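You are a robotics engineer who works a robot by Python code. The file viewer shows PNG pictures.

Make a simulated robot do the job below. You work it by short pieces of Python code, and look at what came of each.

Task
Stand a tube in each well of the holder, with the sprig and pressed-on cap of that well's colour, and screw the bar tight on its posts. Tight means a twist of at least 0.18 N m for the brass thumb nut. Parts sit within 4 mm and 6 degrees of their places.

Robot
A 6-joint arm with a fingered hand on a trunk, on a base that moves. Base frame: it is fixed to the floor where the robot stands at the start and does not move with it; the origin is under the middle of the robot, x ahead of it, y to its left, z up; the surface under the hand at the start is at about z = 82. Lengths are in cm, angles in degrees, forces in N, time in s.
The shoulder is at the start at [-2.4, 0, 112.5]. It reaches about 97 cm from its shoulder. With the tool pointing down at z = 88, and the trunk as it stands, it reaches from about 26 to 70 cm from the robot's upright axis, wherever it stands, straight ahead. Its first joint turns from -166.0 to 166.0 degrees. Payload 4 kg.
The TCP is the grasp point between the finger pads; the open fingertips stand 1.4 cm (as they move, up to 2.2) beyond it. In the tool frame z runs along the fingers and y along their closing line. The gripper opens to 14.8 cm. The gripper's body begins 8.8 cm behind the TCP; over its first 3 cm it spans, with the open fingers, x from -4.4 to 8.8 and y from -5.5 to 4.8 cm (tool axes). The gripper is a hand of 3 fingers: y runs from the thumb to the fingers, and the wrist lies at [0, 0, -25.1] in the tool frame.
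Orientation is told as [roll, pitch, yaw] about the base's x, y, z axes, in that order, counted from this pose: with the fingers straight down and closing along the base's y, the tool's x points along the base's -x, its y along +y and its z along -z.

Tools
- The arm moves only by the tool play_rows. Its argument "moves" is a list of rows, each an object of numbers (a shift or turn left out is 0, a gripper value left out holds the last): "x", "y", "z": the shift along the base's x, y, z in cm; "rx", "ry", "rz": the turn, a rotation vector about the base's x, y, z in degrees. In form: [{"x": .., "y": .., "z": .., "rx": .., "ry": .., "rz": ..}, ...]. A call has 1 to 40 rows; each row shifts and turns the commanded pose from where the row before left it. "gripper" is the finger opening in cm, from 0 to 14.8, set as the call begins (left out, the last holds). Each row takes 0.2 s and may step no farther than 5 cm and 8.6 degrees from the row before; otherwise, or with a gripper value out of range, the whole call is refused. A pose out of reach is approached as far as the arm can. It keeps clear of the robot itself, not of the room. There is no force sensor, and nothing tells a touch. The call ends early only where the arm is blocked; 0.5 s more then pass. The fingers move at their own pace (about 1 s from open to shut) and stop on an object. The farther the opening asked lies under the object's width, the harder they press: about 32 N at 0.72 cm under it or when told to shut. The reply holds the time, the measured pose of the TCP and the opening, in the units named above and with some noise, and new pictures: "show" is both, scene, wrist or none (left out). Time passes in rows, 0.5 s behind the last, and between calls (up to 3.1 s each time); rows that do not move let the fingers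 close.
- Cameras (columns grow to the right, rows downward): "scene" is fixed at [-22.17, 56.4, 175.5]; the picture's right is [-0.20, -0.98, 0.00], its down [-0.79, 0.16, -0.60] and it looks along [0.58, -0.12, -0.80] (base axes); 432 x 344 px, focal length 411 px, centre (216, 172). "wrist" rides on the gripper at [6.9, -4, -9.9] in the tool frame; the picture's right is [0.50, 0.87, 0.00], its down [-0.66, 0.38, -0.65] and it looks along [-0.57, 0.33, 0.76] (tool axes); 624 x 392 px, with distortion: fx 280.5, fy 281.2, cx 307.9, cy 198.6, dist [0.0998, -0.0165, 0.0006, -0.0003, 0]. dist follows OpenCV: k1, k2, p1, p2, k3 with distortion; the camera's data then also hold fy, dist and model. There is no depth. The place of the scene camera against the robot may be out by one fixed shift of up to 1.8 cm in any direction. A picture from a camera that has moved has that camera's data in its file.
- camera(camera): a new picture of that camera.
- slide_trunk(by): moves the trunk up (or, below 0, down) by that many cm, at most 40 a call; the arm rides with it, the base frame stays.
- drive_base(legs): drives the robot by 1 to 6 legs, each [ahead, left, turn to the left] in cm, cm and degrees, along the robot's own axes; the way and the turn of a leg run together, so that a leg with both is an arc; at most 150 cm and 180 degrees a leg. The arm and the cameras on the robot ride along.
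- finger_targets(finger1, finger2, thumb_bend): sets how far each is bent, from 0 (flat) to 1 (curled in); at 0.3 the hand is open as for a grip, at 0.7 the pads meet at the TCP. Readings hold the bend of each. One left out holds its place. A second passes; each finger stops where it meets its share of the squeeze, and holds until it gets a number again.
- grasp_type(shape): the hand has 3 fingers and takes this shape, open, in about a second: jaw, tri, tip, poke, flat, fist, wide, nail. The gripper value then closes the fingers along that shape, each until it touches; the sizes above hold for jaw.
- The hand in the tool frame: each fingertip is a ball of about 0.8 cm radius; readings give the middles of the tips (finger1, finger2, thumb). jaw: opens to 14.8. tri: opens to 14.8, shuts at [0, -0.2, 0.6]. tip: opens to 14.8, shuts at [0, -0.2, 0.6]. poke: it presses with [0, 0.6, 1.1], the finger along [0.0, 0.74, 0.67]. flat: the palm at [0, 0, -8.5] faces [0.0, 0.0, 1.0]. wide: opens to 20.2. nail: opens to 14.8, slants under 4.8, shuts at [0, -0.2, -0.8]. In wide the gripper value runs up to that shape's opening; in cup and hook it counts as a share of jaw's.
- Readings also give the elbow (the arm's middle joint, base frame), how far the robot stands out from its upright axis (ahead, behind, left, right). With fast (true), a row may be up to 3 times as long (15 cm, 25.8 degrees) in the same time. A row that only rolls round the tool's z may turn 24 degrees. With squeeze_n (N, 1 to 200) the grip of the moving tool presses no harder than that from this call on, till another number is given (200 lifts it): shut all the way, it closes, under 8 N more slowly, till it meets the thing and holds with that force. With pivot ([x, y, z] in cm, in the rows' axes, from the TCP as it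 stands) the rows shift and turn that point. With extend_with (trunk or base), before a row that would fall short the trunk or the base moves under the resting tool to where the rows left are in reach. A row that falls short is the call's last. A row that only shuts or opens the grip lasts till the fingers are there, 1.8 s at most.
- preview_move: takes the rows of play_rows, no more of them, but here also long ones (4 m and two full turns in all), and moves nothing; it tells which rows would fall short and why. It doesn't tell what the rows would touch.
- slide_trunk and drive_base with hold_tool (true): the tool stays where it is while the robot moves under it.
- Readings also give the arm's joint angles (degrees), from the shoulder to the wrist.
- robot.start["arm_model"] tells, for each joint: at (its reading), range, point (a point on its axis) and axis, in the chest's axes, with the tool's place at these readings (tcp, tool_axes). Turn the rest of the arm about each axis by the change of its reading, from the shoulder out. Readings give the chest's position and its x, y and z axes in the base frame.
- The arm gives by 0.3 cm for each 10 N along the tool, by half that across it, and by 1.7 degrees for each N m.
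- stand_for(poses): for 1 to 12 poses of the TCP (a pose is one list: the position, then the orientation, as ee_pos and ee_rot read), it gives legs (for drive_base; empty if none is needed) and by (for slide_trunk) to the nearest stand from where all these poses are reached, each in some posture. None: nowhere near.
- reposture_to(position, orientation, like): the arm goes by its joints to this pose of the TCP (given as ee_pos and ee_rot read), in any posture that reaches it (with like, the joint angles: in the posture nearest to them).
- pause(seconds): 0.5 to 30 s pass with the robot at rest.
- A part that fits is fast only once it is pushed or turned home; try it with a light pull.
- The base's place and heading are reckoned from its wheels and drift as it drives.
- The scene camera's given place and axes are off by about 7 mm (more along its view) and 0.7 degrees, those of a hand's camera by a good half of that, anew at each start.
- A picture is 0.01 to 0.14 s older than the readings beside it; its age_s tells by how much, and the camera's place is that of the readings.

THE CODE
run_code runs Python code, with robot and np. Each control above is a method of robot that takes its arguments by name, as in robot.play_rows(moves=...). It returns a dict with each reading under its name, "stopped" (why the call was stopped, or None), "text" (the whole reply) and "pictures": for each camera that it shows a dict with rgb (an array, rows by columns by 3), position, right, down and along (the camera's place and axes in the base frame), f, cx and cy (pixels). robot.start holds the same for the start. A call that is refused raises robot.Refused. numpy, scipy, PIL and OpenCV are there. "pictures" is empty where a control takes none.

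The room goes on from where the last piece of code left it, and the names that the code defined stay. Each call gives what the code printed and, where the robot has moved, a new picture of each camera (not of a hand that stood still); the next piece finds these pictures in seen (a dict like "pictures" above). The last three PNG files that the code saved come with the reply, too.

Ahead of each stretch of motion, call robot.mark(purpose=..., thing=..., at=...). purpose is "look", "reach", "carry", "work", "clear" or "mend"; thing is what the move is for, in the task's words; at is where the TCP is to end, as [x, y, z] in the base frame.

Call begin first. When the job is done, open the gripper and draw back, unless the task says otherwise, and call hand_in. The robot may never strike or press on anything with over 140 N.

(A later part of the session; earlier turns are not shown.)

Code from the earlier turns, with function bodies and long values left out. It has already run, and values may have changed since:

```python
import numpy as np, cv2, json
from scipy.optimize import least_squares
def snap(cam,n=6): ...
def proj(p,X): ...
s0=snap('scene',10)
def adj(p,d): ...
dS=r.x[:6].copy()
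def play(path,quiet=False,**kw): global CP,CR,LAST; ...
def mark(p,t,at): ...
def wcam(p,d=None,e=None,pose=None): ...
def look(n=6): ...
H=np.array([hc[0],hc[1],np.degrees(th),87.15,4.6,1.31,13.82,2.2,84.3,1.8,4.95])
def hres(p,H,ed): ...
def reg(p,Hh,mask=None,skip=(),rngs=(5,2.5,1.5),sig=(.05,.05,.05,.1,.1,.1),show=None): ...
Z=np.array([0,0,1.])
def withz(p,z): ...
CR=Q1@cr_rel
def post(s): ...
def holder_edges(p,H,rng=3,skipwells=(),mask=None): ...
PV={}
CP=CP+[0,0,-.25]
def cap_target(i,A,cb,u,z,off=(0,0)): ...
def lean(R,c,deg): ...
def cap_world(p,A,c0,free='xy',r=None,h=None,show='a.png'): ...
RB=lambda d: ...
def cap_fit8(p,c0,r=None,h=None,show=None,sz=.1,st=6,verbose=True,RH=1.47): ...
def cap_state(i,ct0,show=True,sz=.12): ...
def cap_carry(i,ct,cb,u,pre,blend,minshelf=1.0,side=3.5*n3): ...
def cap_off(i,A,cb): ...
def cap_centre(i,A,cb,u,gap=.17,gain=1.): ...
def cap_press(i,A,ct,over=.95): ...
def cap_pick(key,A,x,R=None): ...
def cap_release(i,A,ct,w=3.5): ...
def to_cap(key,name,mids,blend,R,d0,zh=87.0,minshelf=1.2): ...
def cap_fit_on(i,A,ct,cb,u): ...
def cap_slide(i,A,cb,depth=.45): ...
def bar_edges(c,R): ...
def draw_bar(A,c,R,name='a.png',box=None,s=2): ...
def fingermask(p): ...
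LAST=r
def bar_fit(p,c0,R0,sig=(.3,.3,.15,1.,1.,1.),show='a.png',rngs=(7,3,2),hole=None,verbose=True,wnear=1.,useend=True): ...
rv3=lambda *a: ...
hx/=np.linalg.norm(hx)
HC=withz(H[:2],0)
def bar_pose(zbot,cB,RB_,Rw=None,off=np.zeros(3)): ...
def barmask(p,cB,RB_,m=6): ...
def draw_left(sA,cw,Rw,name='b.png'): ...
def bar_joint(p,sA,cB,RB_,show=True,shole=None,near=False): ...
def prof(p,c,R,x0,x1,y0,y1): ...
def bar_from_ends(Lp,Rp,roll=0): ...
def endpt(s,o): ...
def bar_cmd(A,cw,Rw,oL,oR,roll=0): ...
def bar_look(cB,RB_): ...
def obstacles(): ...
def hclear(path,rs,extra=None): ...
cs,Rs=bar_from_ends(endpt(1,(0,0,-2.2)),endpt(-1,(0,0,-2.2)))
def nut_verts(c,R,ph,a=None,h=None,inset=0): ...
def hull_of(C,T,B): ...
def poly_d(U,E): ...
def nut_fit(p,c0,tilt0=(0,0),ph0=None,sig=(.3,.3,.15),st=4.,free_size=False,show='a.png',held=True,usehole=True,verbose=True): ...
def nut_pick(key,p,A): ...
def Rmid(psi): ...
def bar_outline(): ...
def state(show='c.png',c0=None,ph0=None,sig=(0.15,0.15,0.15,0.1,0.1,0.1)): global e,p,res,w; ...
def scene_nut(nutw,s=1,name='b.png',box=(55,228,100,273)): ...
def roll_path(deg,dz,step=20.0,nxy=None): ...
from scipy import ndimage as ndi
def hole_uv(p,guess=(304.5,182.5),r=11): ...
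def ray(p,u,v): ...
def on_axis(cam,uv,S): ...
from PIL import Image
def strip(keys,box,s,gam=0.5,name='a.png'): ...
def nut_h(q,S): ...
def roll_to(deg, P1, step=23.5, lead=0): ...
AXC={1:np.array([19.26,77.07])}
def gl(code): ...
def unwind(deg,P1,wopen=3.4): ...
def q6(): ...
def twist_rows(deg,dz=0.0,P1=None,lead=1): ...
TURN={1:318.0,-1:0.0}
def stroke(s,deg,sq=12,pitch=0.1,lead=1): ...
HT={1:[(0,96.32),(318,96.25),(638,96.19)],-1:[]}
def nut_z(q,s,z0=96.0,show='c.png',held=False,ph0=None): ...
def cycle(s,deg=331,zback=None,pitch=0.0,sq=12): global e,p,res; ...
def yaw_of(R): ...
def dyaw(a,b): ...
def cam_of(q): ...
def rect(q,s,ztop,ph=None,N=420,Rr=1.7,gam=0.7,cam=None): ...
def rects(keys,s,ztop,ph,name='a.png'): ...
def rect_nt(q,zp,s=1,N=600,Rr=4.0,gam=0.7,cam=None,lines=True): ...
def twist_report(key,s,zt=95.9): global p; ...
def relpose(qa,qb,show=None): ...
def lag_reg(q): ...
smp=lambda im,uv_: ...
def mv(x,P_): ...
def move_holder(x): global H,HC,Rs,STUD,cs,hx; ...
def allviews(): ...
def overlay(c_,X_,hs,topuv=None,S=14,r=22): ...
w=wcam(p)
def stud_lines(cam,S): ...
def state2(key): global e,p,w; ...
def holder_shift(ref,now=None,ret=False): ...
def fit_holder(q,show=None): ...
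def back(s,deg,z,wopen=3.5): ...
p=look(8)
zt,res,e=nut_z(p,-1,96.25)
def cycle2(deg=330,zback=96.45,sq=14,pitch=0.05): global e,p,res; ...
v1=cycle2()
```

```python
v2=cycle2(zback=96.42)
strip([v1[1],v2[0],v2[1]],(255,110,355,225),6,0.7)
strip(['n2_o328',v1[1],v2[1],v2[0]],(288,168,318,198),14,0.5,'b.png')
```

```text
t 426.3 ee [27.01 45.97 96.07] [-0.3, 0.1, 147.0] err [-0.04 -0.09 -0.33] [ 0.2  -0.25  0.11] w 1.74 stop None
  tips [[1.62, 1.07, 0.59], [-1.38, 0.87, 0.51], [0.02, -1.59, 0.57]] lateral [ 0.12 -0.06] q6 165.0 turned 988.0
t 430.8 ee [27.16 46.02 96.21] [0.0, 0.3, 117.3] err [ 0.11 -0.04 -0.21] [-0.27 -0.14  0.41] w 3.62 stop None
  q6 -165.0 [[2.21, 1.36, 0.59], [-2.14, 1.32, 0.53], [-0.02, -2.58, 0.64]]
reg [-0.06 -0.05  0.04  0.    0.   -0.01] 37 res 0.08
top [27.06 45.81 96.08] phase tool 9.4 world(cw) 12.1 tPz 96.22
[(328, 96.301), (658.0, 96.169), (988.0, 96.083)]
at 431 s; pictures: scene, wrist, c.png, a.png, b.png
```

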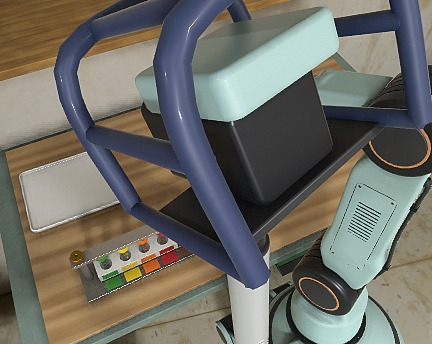

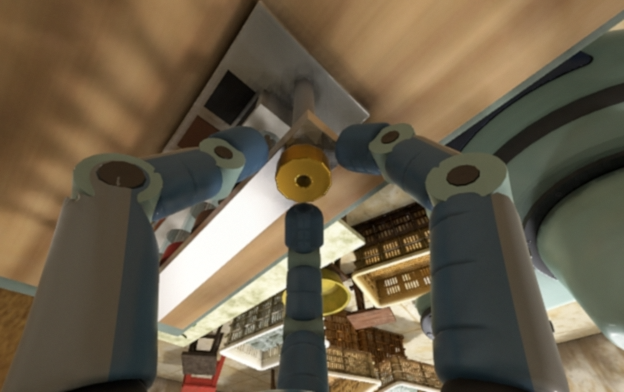

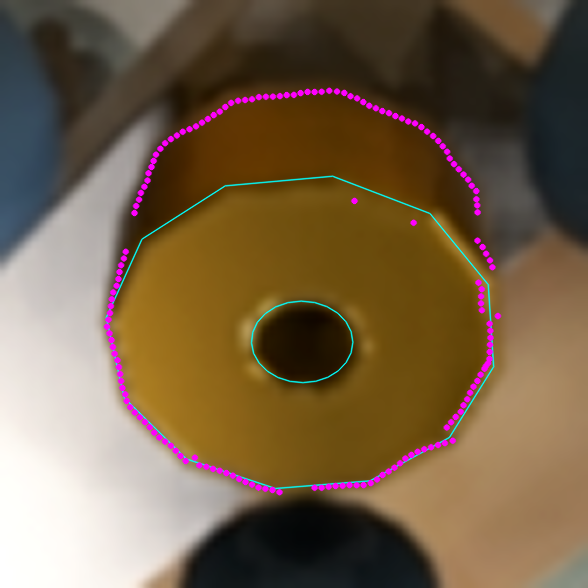

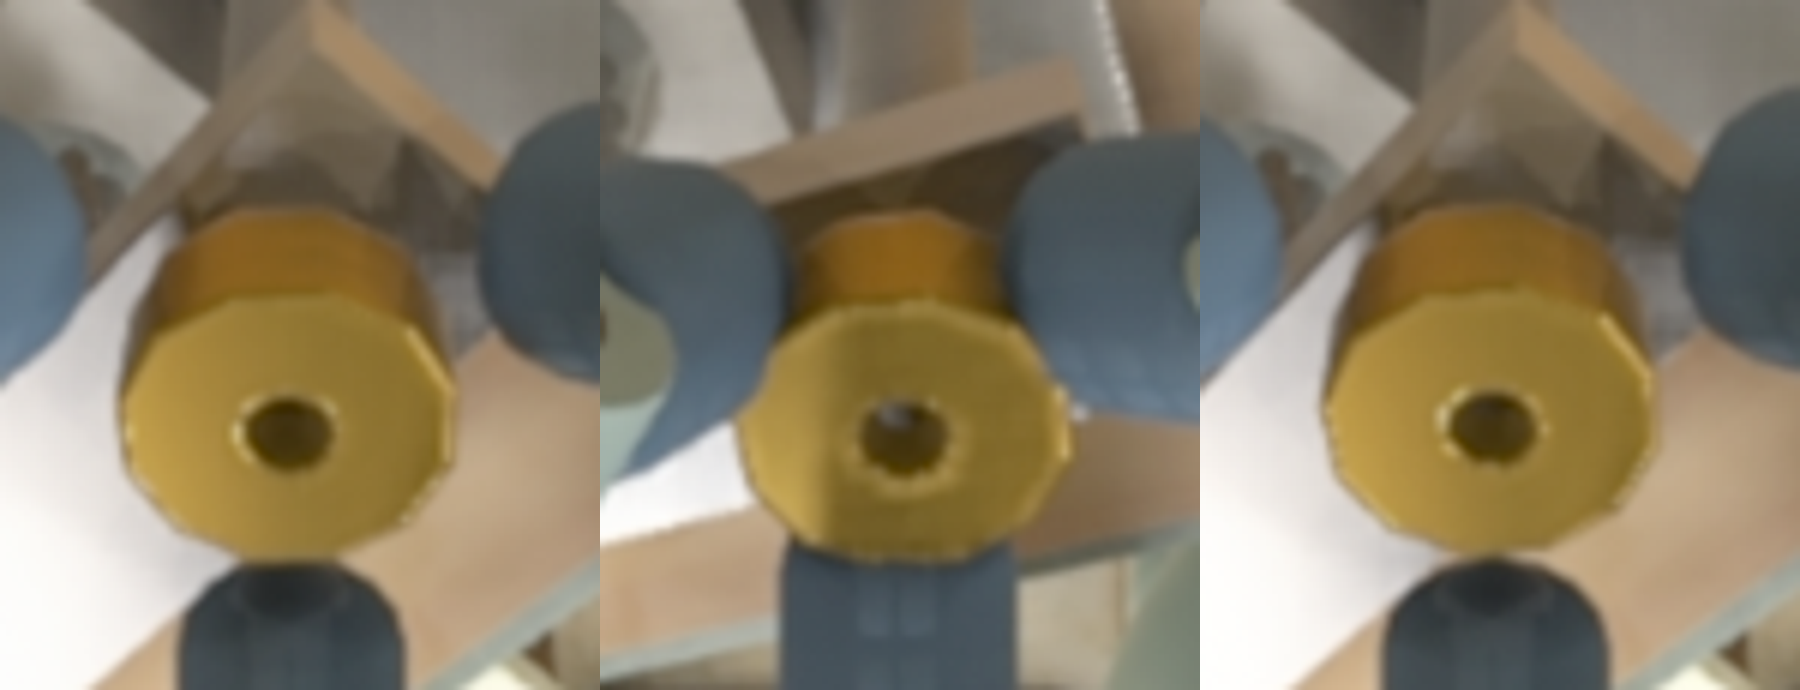

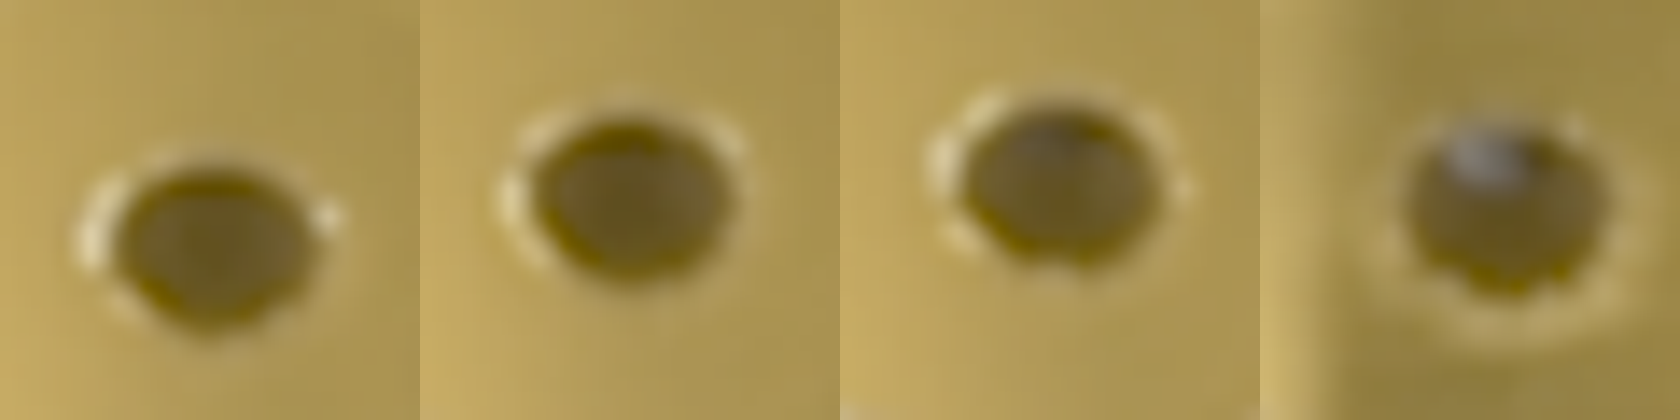

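```python
def part(deg,sq=14,lead=0,dz=0.0):
    global p
    kw=dict(gripper=1.0,squeeze_n=sq) if lead else {}
    play(twist_rows(deg,dz,lead=lead),**kw); TURN[-1]+=deg
    ft=np.array(LAST['fingertips']); lat=np.array([ft[0,:2]@[-0.5,0.866],ft[1,:2]@[-0.5,-0.866]])
    p=look(6); PV[f'n2_s{int(TURN[-1])}']=p; sr=p['src']
    print('  turned',TURN[-1],'tips',LAST['fingertips'],'lateral',np.round(lat,2),'q6',q6(),'lag %.2f %.2f'%(dyaw(sr['ee'][1],sr['cmd'][1]),dyaw(sr['cam'][1],sr['cmd'][1])))
    return np.abs(lat).max()<0.3
okk=part(200,lead=1,dz=-0.03); k1=p
if okk: okk=part(130,dz=-0.02)
k2=p
strip([k1,k2],(240,110,370,240),7,0.7)
nut_z(k1,-1,96.03,held=True); nut_z(k2,-1,96.0,held=True); print(okk)
```

```text
t 433.8 ee [27.08 45.9  96.07] [0.0, -0.2, -83.3] err [ 0.03 -0.16 -0.32] [-0.2  -0.02 -0.19] w 2.32 stop None
  turned 1188.0 tips [[1.52, 0.96, 0.49], [-1.48, 0.94, 0.43], [-0.07, -1.73, 0.55]] lateral [ 0.07 -0.07] q6 35.3 lag -0.19 -0.07
t 435.6 ee [27.06 45.97 96.08] [0.1, 0.2, 146.8] err [ 0.01 -0.09 -0.29] [-0.19 -0.11 -0.09] w 2.3 stop None
  turned 1318.0 tips [[1.59, 0.78, 0.44], [-1.48, 0.88, 0.46], [-0.07, -1.73, 0.55]] lateral [-0.12 -0.02] q6 165.4 lag -0.09 -0.04
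reg [-0.07 -0.11 -0.01 -0.   -0.    0.01] 18 res 0.18
top [27.1  45.85 96.05] phase tool 8.2 world(cw) 1.4 tPz 96.09
reg [-0.07 -0.06 -0.19 -0.    0.01 -0.01] 50 res 0.3
top [27.08 45.81 95.9 ] phase tool 4.4 world(cw) 7.6 tPz 95.93
True
at 436 s; pictures: scene, wrist, a.png, c.png
```

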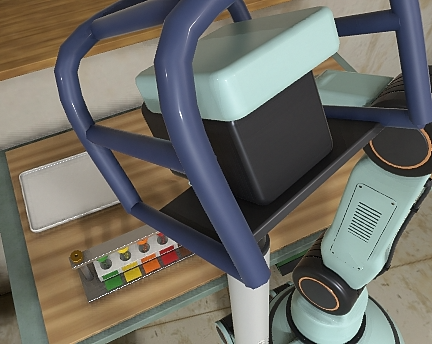

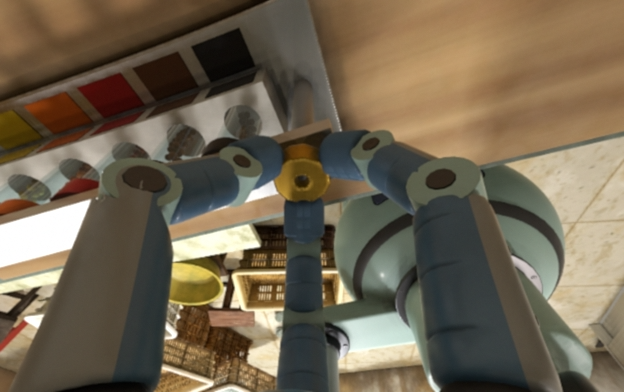

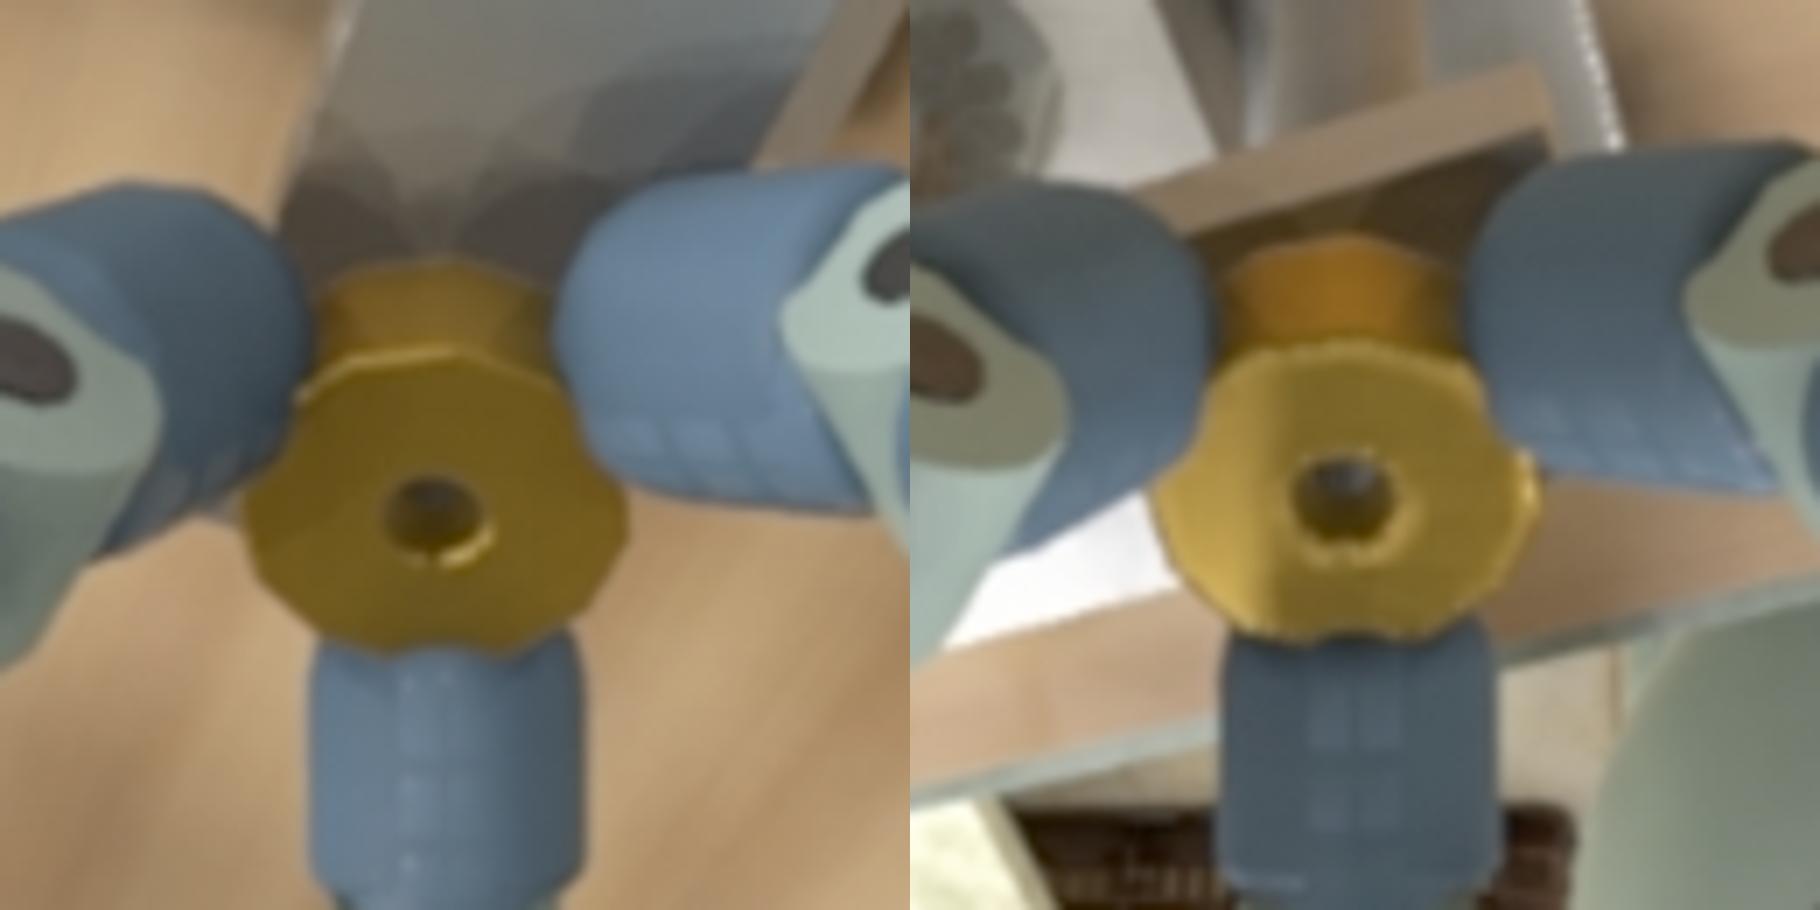

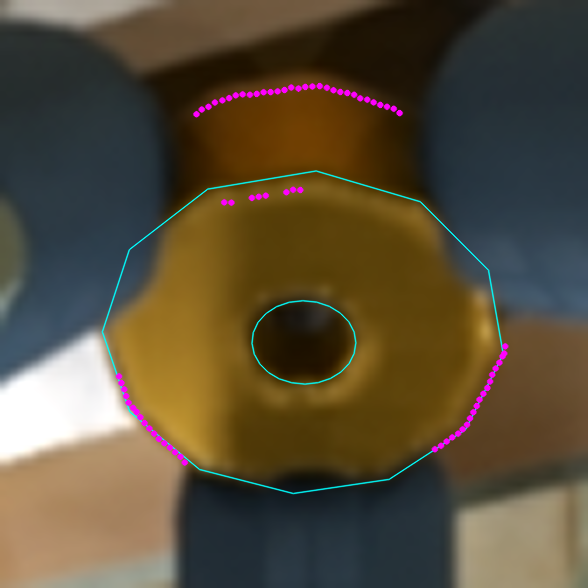

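```python
back(-1,330,96.33)
p=look(10); PV['n2_o1318']=p
zt,res,e=nut_z(p,-1,96.0); HT[-1].append((TURN[-1],round(float(zt),3))); print(HT)
strip(['n2_s988','n2_s1318','n2_o1318','n1_s1300','n1_free'],(288,168,318,198),12,0.5,'b.png')
Image.fromarray(np.concatenate([rect_nt(PV['n2_s1318'],94.46,s=-1),rect_nt(PV['n2_o1318'],94.46,s=-1)],1)).save('a.png')
```

```text
t 440.2 ee [27.1  45.92 96.2 ] [0.0, 0.1, 117.1] err [ 0.05 -0.14 -0.13] [-0.09 -0.05  0.21] w 3.44 stop None
  q6 -165.1 [[2.26, 1.27, 0.69], [-2.24, 1.29, 0.6], [0.0, -2.45, 0.6]]
reg [-0.04 -0.11  0.    0.    0.   -0.  ] 37 res 0.09
top [27.08 45.84 95.95] phase tool 6.4 world(cw) 9.3 tPz 96.22
{1: [(318, 96.23), (638, 96.19), (969, 96.07), (1300, 96.0), (1631.0, 95.923)], -1: [(328, 96.301), (658.0, 96.169), (988.0, 96.083), (1318.0, 95.952)]}
at 440 s; pictures: scene, wrist, c.png, b.png, a.png
```

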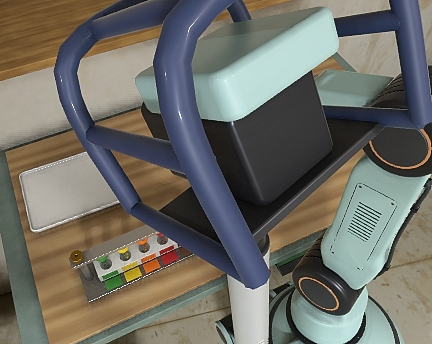

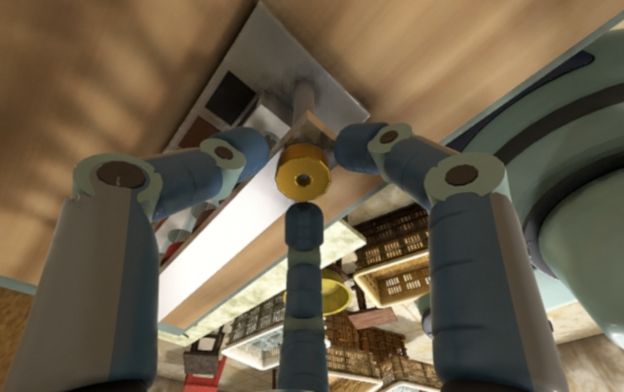

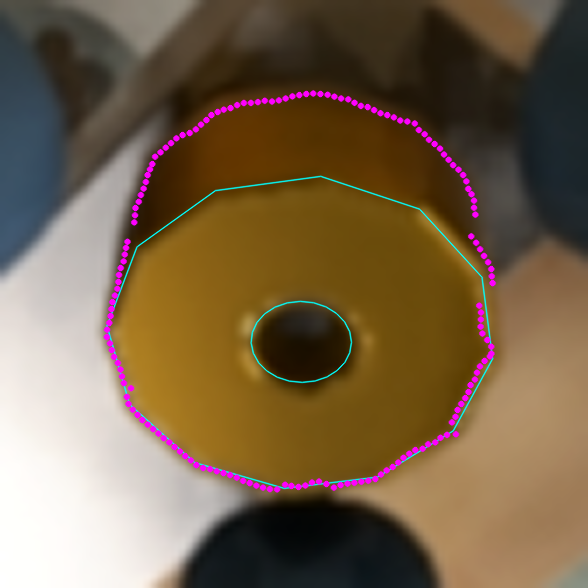

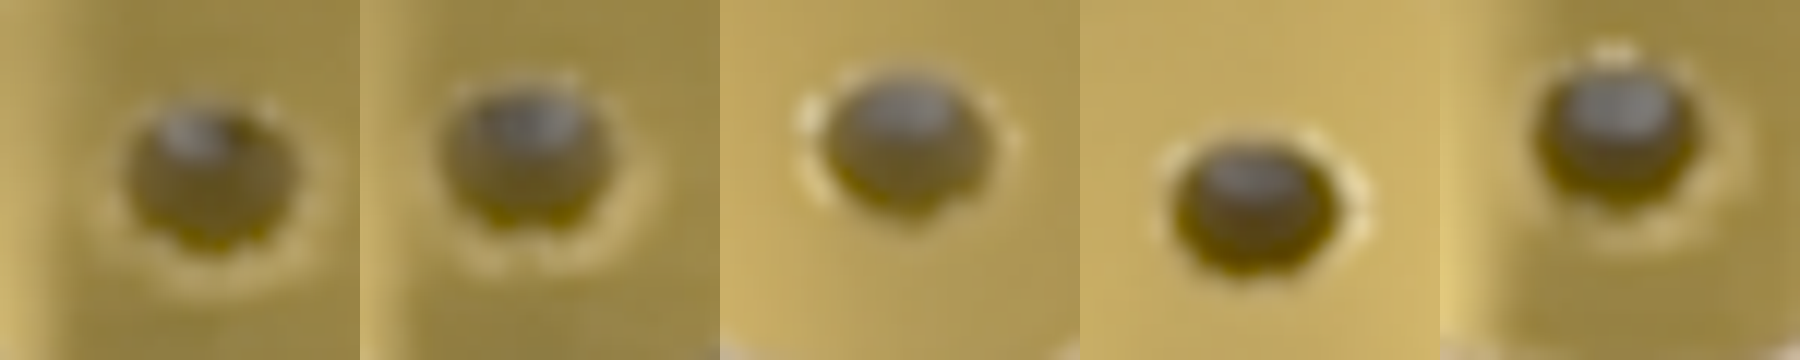

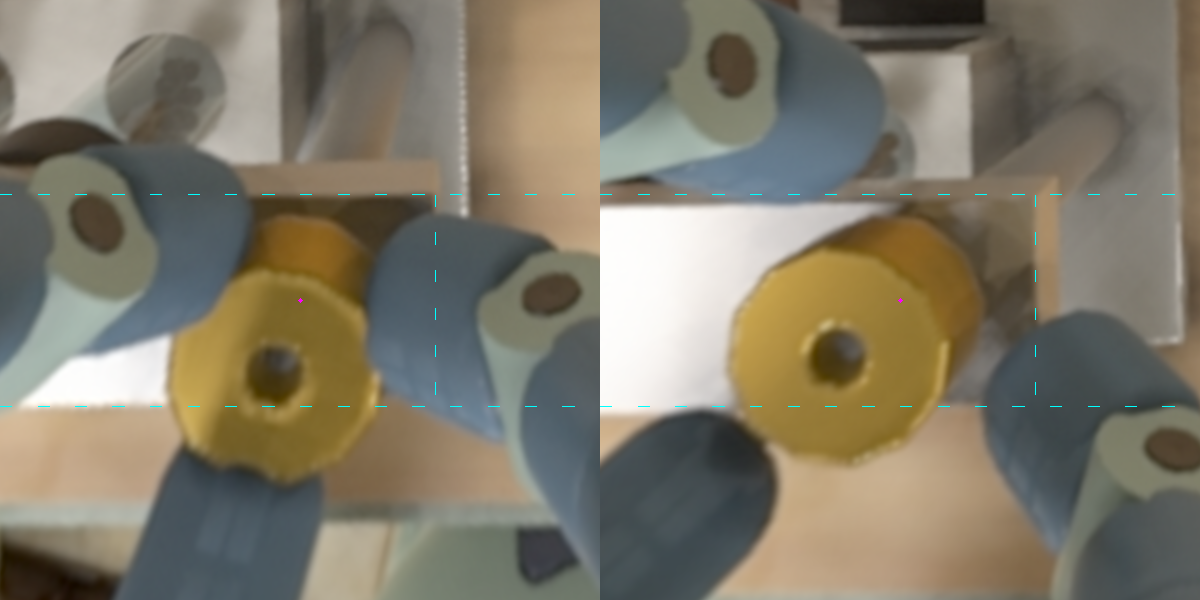

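```python
def part(deg,sq=16,lead=0,P1=None):
    global p
    kw=dict(gripper=0.0,squeeze_n=sq) if lead else {}
    Ra=CR.copy(); Pa=CP.copy() if P1 is None else P1; n_=int(np.ceil(deg/17))
    play([(Pa,Ra)]*lead+[(Pa,Ra@rv3(0,0,deg*i/n_)) for i in range(1,n_+1)],quiet=True,**kw); TURN[-1]+=deg
    ft=np.array(LAST['fingertips']); lat=np.array([ft[0,:2]@[-0.5,0.866],ft[1,:2]@[-0.5,-0.866]])
    p=look(6); PV[f'n2_s{int(TURN[-1])}']=p; sr=p['src']
    print('turned',TURN[-1],'tips',LAST['fingertips'],'lateral',np.round(lat,2),'w',LAST['gripper_width'],'q6',q6(),'lag %.2f %.2f'%(dyaw(sr['ee'][1],sr['cmd'][1]),dyaw(sr['cam'][1],sr['cmd'][1])),'err',np.round(np.array(LAST['ee_pos'])-CP,2))
    zt_,r_,e_=nut_z(p,-1,95.92,held=True)
    return lat,r_[3]
play([(CP-Z*0.14,CR)],quiet=True) if False else None
lat,ph=part(50,lead=2,P1=CP-Z*0.14); seq=[p]; ph_first=ph
while np.abs(lat).max()<0.2 and abs((ph-ph_first+15)%30-15)<6 and q6()<110:
    lat,ph=part(45); seq.append(p)
strip(seq[-3:],(250,115,360,230),5,0.7)
```

```text
turned 1368.0 tips [[1.55, 0.93, 0.48], [-1.32, 0.98, 0.55], [0.0, -1.79, 0.54]] lateral [ 0.03 -0.19] w 2.2 q6 -115.0 lag 0.11 0.10 err [-0.01 -0.1  -0.22]
reg [ 0.03 -0.07  0.09  0.01  0.01 -0.01] 161 res 0.2
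top [27.16 45.84 96.06] phase tool 24.6 world(cw) 17.7 tPz 96.08
turned 1413.0 tips [[1.55, 0.93, 0.48], [-1.4, 0.87, 0.52], [0.0, -1.79, 0.54]] lateral [ 0.03 -0.05] w 2.21 q6 -70.1 lag 0.01 0.09 err [ 0.1   0.11 -0.3 ]
reg [-0.02 -0.17  0.07  0.01  0.01 -0.02] 46 res 0.17
top [27.1  45.81 96.08] phase tool 24.4 world(cw) 2.5 tPz 96.01
turned 1458.0 tips [[1.43, 0.88, 0.51], [-1.43, 0.8, 0.56], [0.0, -1.79, 0.54]] lateral [0.05 0.02] w 2.2 q6 -24.8 lag -0.09 -0.13 err [ 0.07  0.   -0.25]
reg [ 0.24  0.02 -1.05  0.    0.   -0.13] 56 res 0.21
top [27.07 45.97 95.43] phase tool 24.3 world(cw) 17.7 tPz 94.95
turned 1503.0 tips [[1.4, 0.9, 0.46], [-1.34, 0.91, 0.51], [0.0, -1.79, 0.54]] lateral [ 0.08 -0.12] w 2.2 q6 19.9 lag -0.19 -0.13 err [ 0.11 -0.21 -0.22]
reg [-0.06 -0.07 -0.   -0.    0.    0.  ] 18 res 0.05
top [27.11 45.88 95.96] phase tool 22.3 world(cw) 0.6 tPz 95.94
turned 1548.0 tips [[1.49, 0.53, 0.6], [-1.21, 1.17, 0.49], [0.0, -1.79, 0.54]] lateral [-0.29 -0.41] w 2.2 q6 64.4 lag 0.31 0.41 err [ 0.13 -0.26 -0.34]
code173:9: RuntimeWarning: invalid value encountered in cast
  return lambda uv:M[np.clip(uv[:,1].astype(int),0,391),np.clip(uv[:,0].astype(int),0,623)]==0
reg [-0.02 -0.12 -0.   -0.    0.   -0.01] 26 res 0.18
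top [27.18 45.84 95.94] phase tool 6.7 world(cw) 29.5 tPz 95.91
at 446 s; pictures: scene, wrist, c.png, a.png
```

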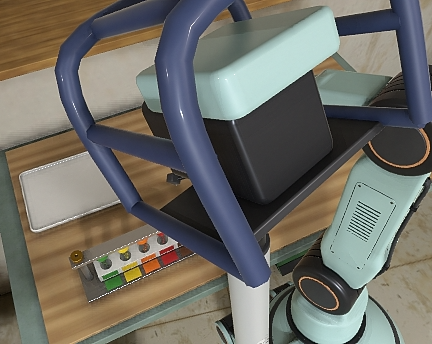

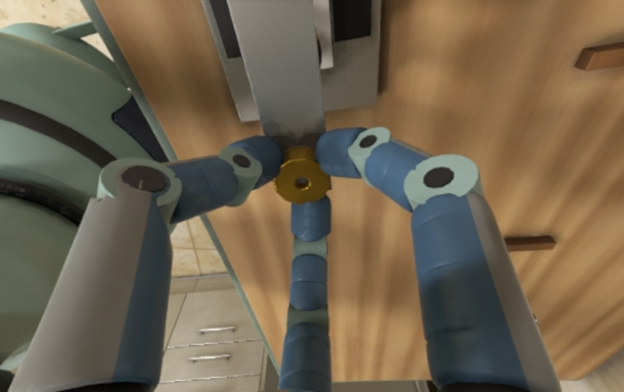

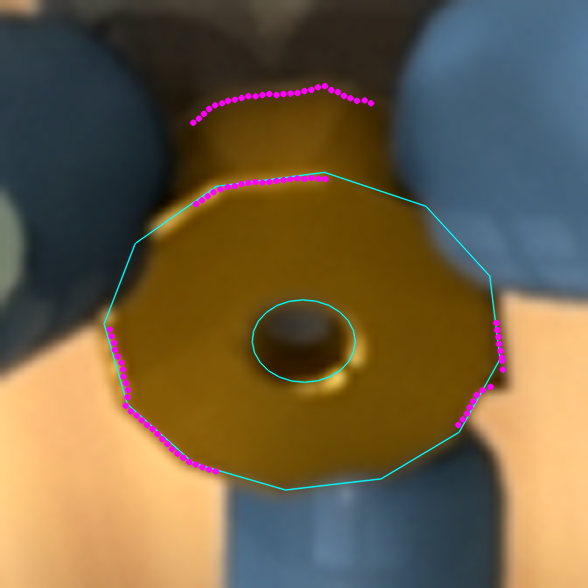

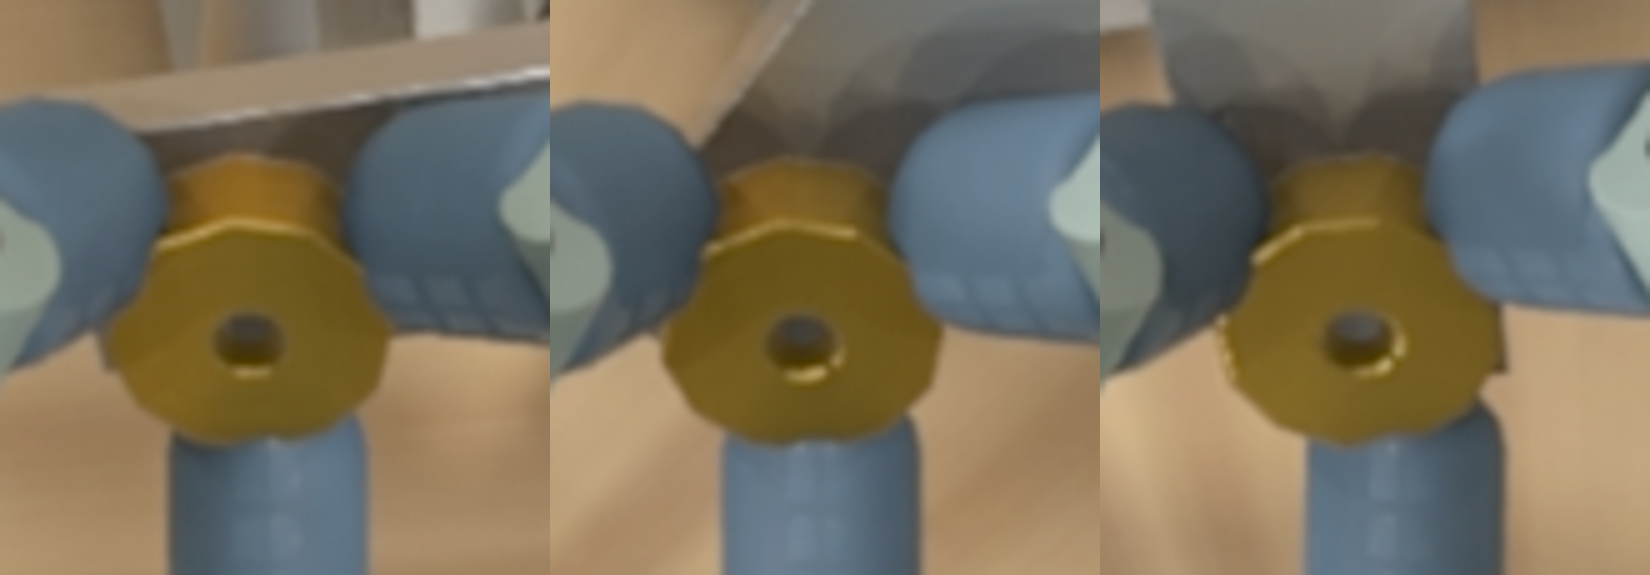

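```python
lat,ph=part(10); k1=p
strip(['n2_s1548',k1],(240,110,370,240),7,0.7)
print(lag_reg(PV['n2_s1503']),lag_reg(PV['n2_s1548']),lag_reg(k1))
```

```text
turned 1558.0 tips [[1.58, 0.67, 0.48], [-1.21, 1.17, 0.49], [0.0, -1.79, 0.54]] lateral [-0.21 -0.41] w 2.17 q6 74.7 lag 0.01 0.13 err [ 0.11 -0.25 -0.32]
reg [-0.   -0.07 -0.02 -0.    0.   -0.01] 16 res 0.28
top [27.16 45.83 95.92] phase tool 6.5 world(cw) 9.6 tPz 95.94
-0.11792946574627194 0.17495152841041772 -0.4409228268300467
at 447 s; pictures: scene, wrist, c.png, a.png
```

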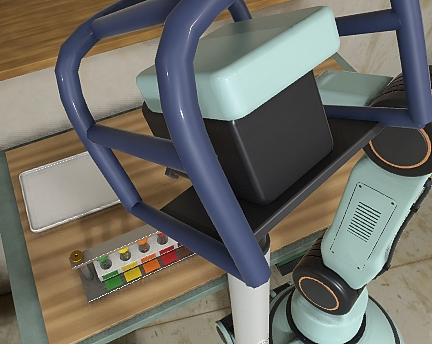

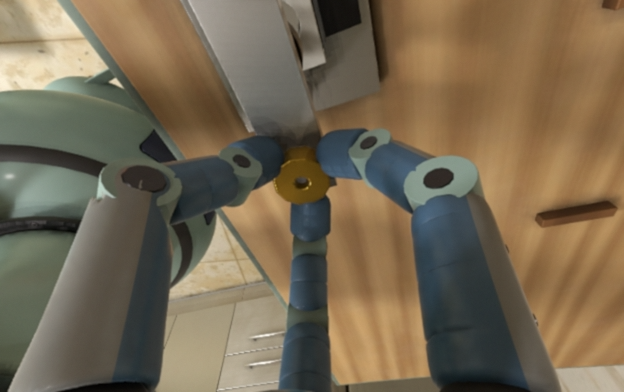

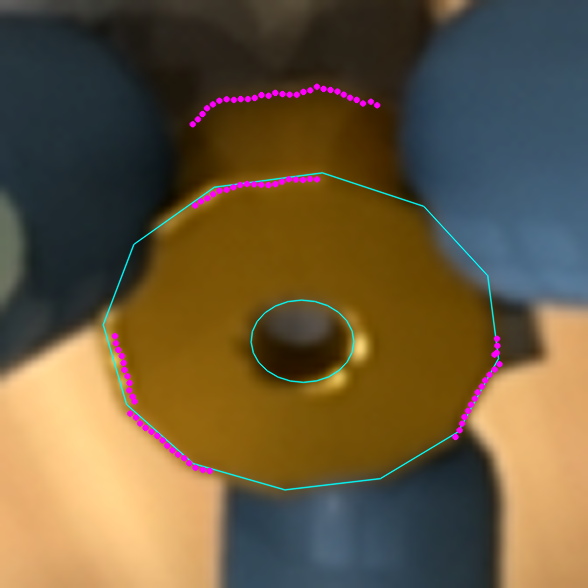

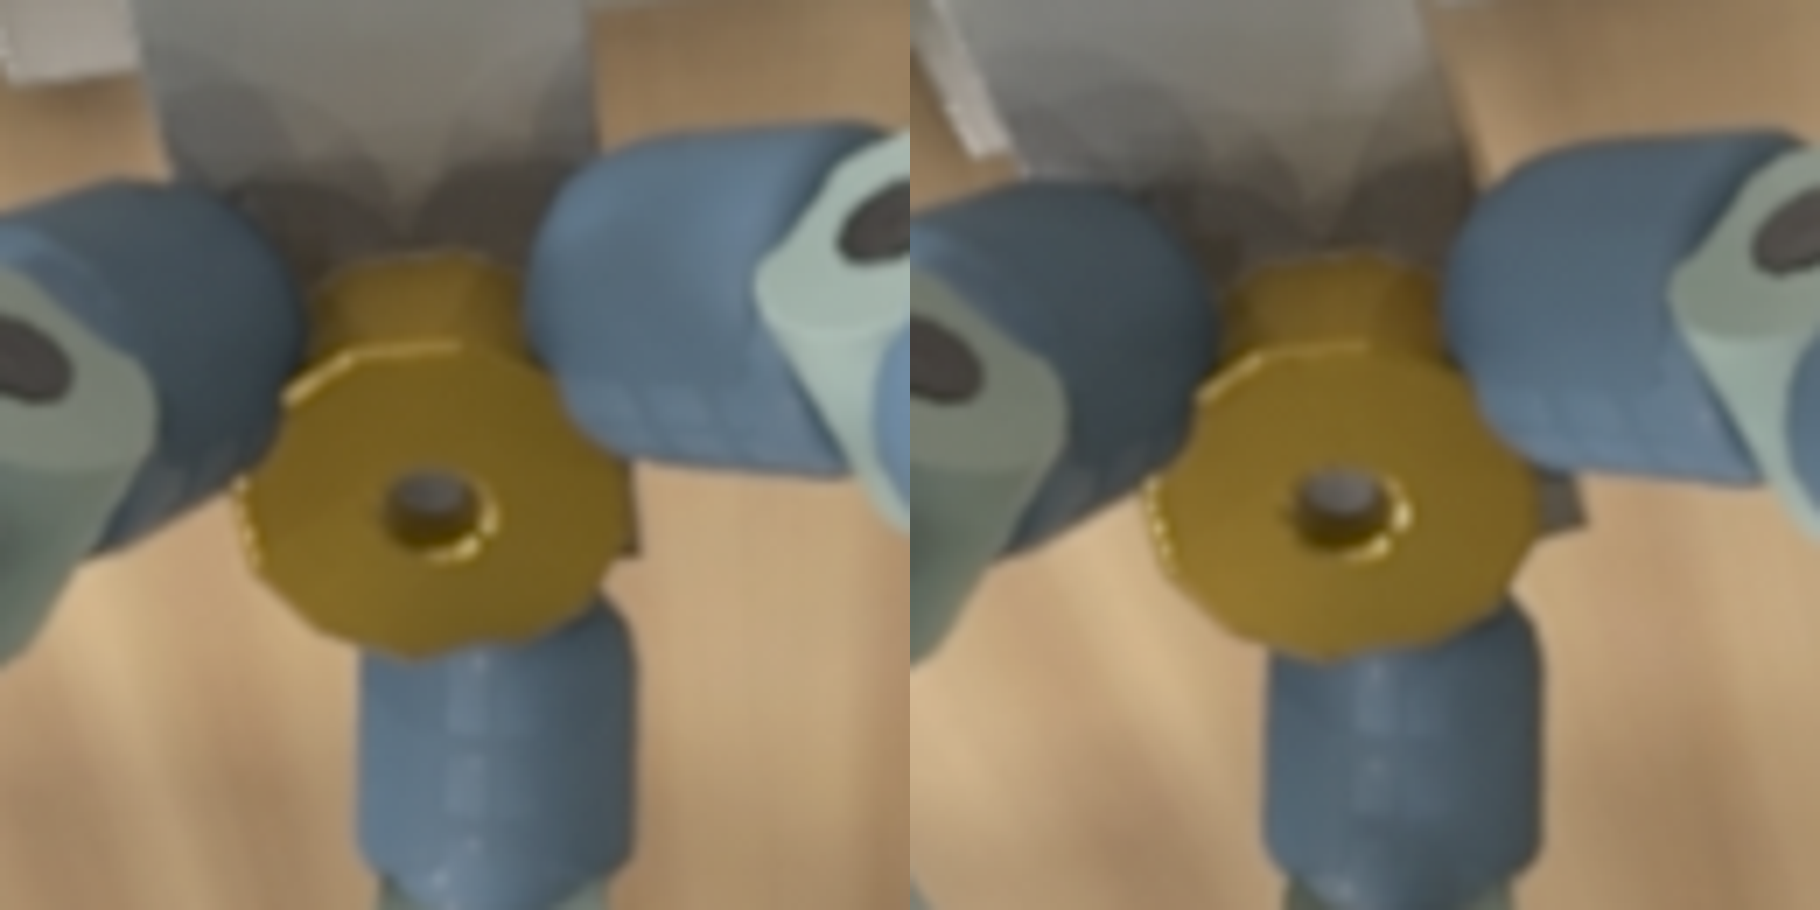

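```python
seq=[]
ph_prev=ph
while q6()<150:
    lat,ph=part(17); seq.append(p)
    dph=(ph-ph_prev+15)%30-15; print('   nut lag this step',round(-dph,1)); ph_prev=ph
    if abs(dph)>5 or np.abs(lat).max()>0.55: break
strip(seq[-3:],(250,115,360,230),5,0.7)
```

```text
turned 1575.0 tips [[1.26, 0.91, 0.53], [-0.86, -1.01, -0.29], [0.04, -1.28, 0.33]] lateral [0.16 1.3 ] w 1.98 q6 92.6 lag 0.01 0.06 err [ 0.06  0.43 -0.08]
reg [-0.01 -0.05 -0.03 -0.    0.   -0.01] 20 res 0.35
top [27.13 45.82 95.97] phase tool 25.1 world(cw) 15.2 tPz 96.06
   nut lag this step 11.4
at 448 s; pictures: scene, wrist, c.png, a.png
```

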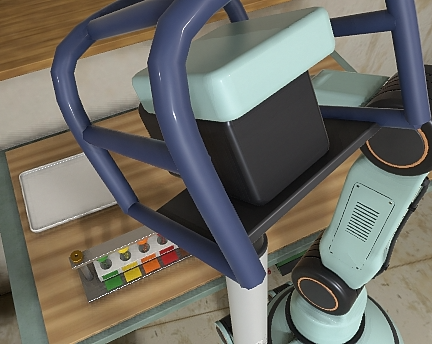

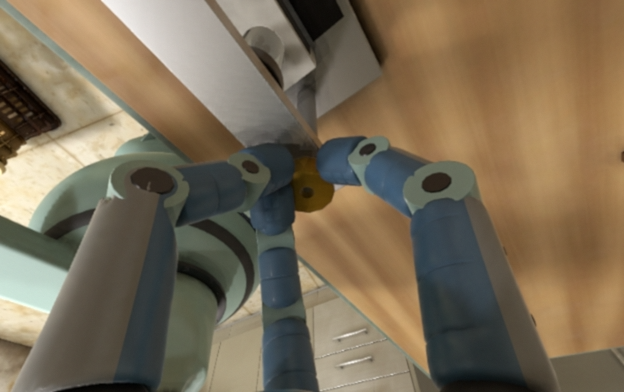

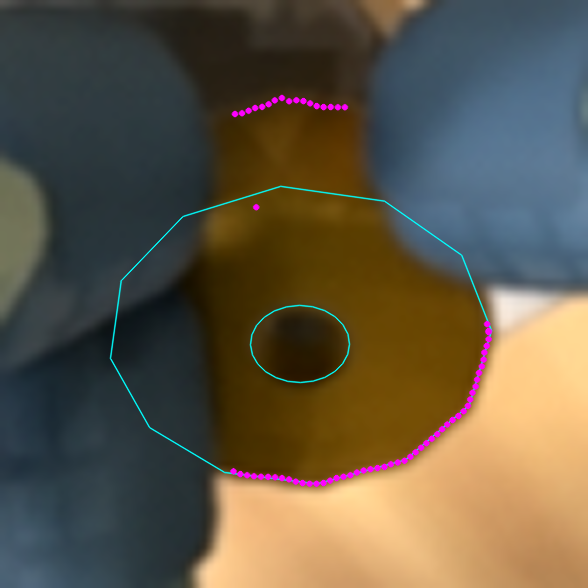

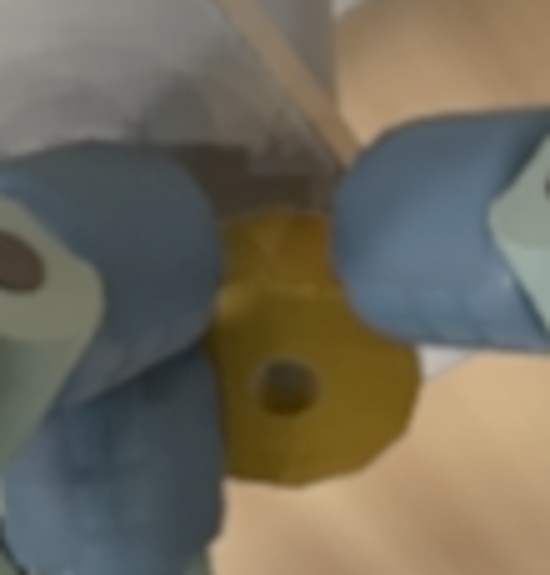

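```python
lat,ph=part(13); k1=p
def rects2(keys,s,ztop,ph,name='a.png'):
    Image.fromarray(np.concatenate([rect(PV[k],s,ztop,ph,gam=0.55) for k in keys],1)).save(name)
rects2(['n2_s1548','n2_s1558','n2_s1575','n2_s1588'],-1,95.93,-9.6,'b.png')
strip(['n2_s1575',k1],(240,110,370,240),7,0.6)
x_,sNow=holder_shift(PV['sc_off2'])
```

```text
turned 1588.0 tips [[1.58, 0.6, 0.68], [-0.76, -1.08, -0.08], [-0.03, -1.13, 0.36]] lateral [-0.27  1.32] w 1.64 q6 105.3 lag -0.19 -0.05 err [ 0.07  0.21 -0.02]
reg [-0.05  0.04 -0.01 -0.   -0.   -0.01] 18 res 0.33
top [27.1  45.82 96.03] phase tool 10.7 world(cw) 14.0 tPz 96.1
holder shift [-0.   -0.   -0.02  0.99] 1.14
at 448 s; pictures: scene, wrist, c.png, b.png, a.png
```

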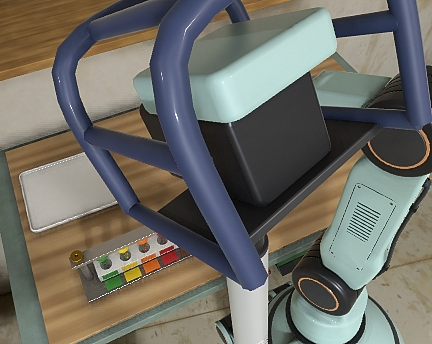

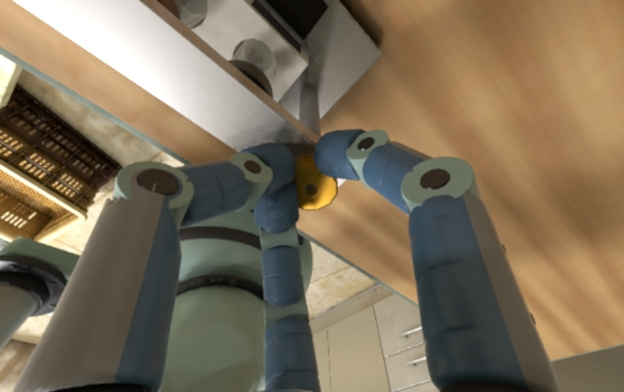

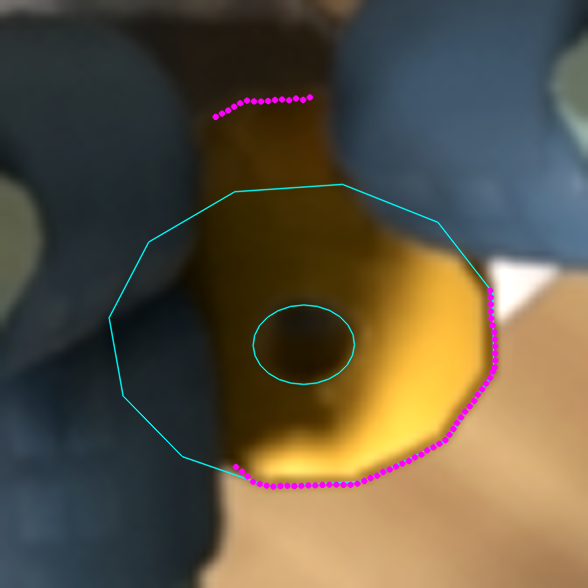

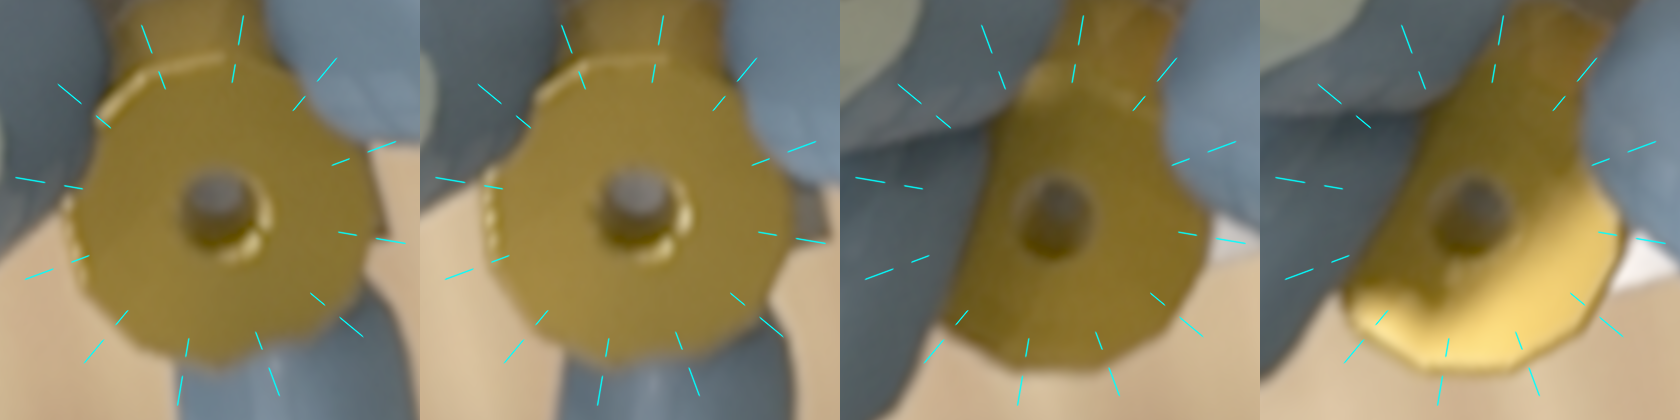

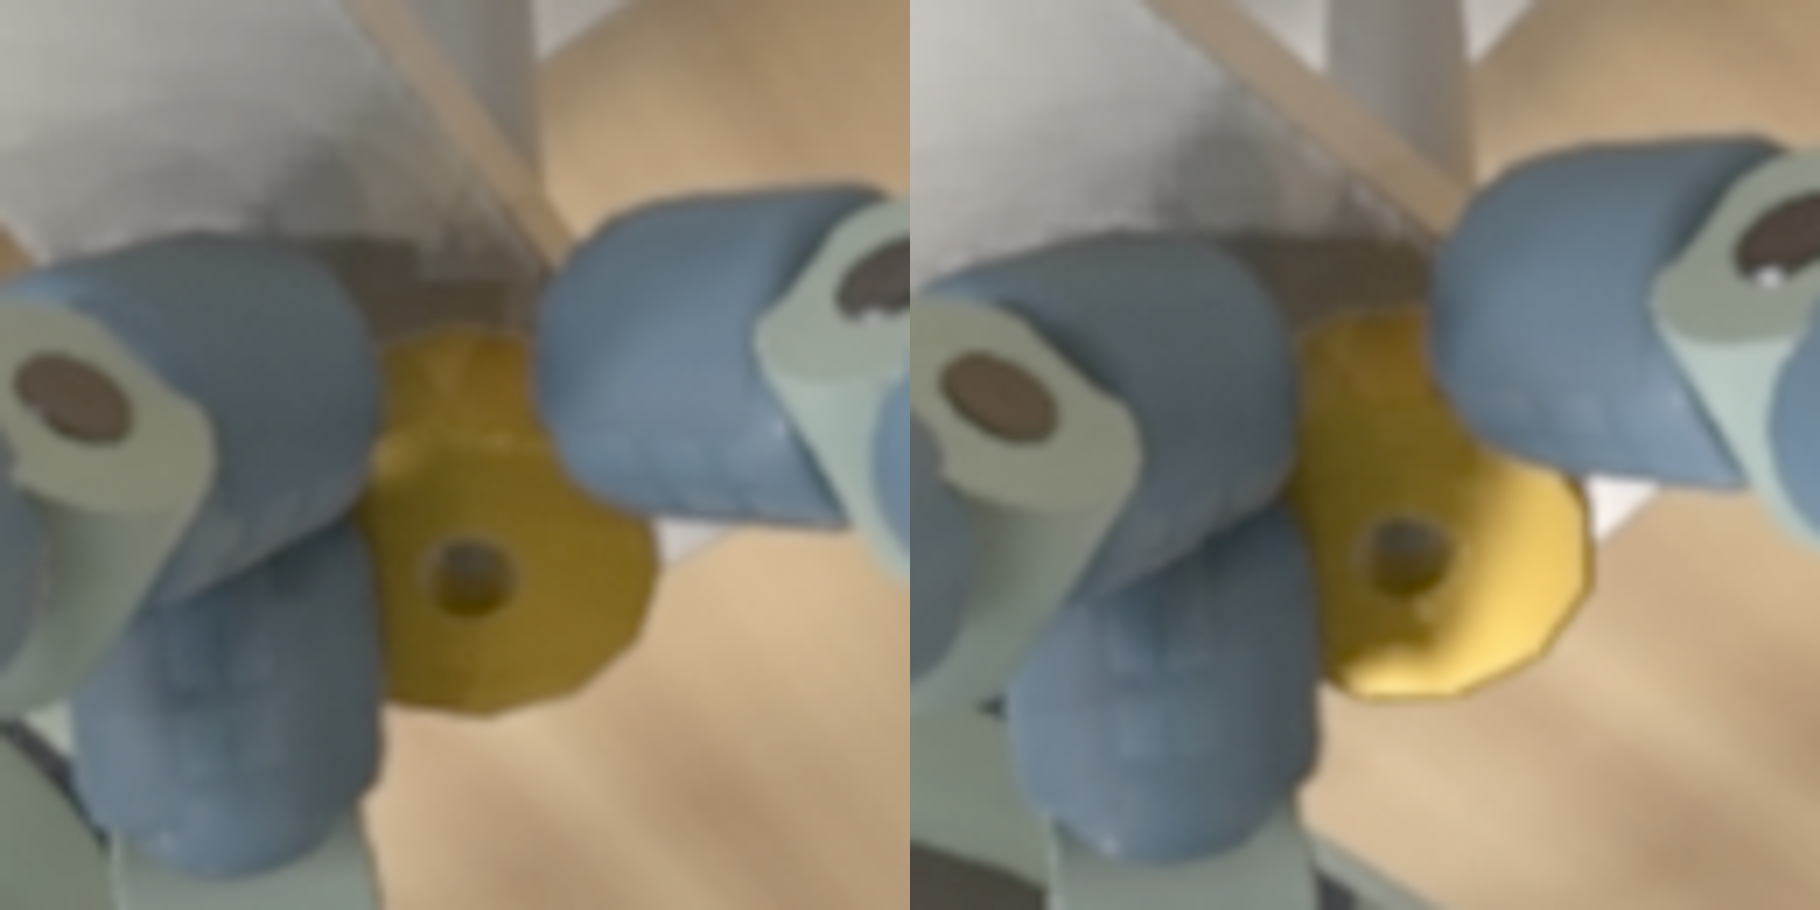

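```python
mark('mend','second brass thumb nut (right post)',CP)
play([(CP,CR),(CP,CR)],gripper=4.2)
print(LAST['fingertips'],LAST['gripper_width'],q6())
p=look(10); PV['n2_free']=p
NEDGE=24.0
np.set_printoptions(precision=3); relpose(PV['n2_s1588'],p); np.set_printoptions(precision=2)
nut_z(p,-1,95.93)
rects2(['n2_s1558','n2_s1575','n2_s1588','n2_free'],-1,95.93,-14.5,'b.png')
```

```text
t 450.0 ee [27.   46.04 95.82] [0.0, 0.2, -153.1] err [-0.05 -0.02 -0.37] [ 0.09 -0.18  0.01] w 4.26 stop None
[[2.56, 1.42, 0.62], [-2.64, 1.51, 0.61], [0.05, -2.95, 0.62]] 4.26 105.0
relpose dP [ 0.03  -0.462 -0.141] dRot(base) [-0.298  0.057  0.175] sd [0.019 0.007 0.014] n 135 near 39 res 0.49
reg [ 0.06 -0.12 -0.01 -0.   -0.   -0.01] 17 res 0.26
top [27.15 45.79 95.82] phase tool 11.3 world(cw) 14.3 tPz 95.88
at 450 s; pictures: scene, wrist, c.png, b.png
```

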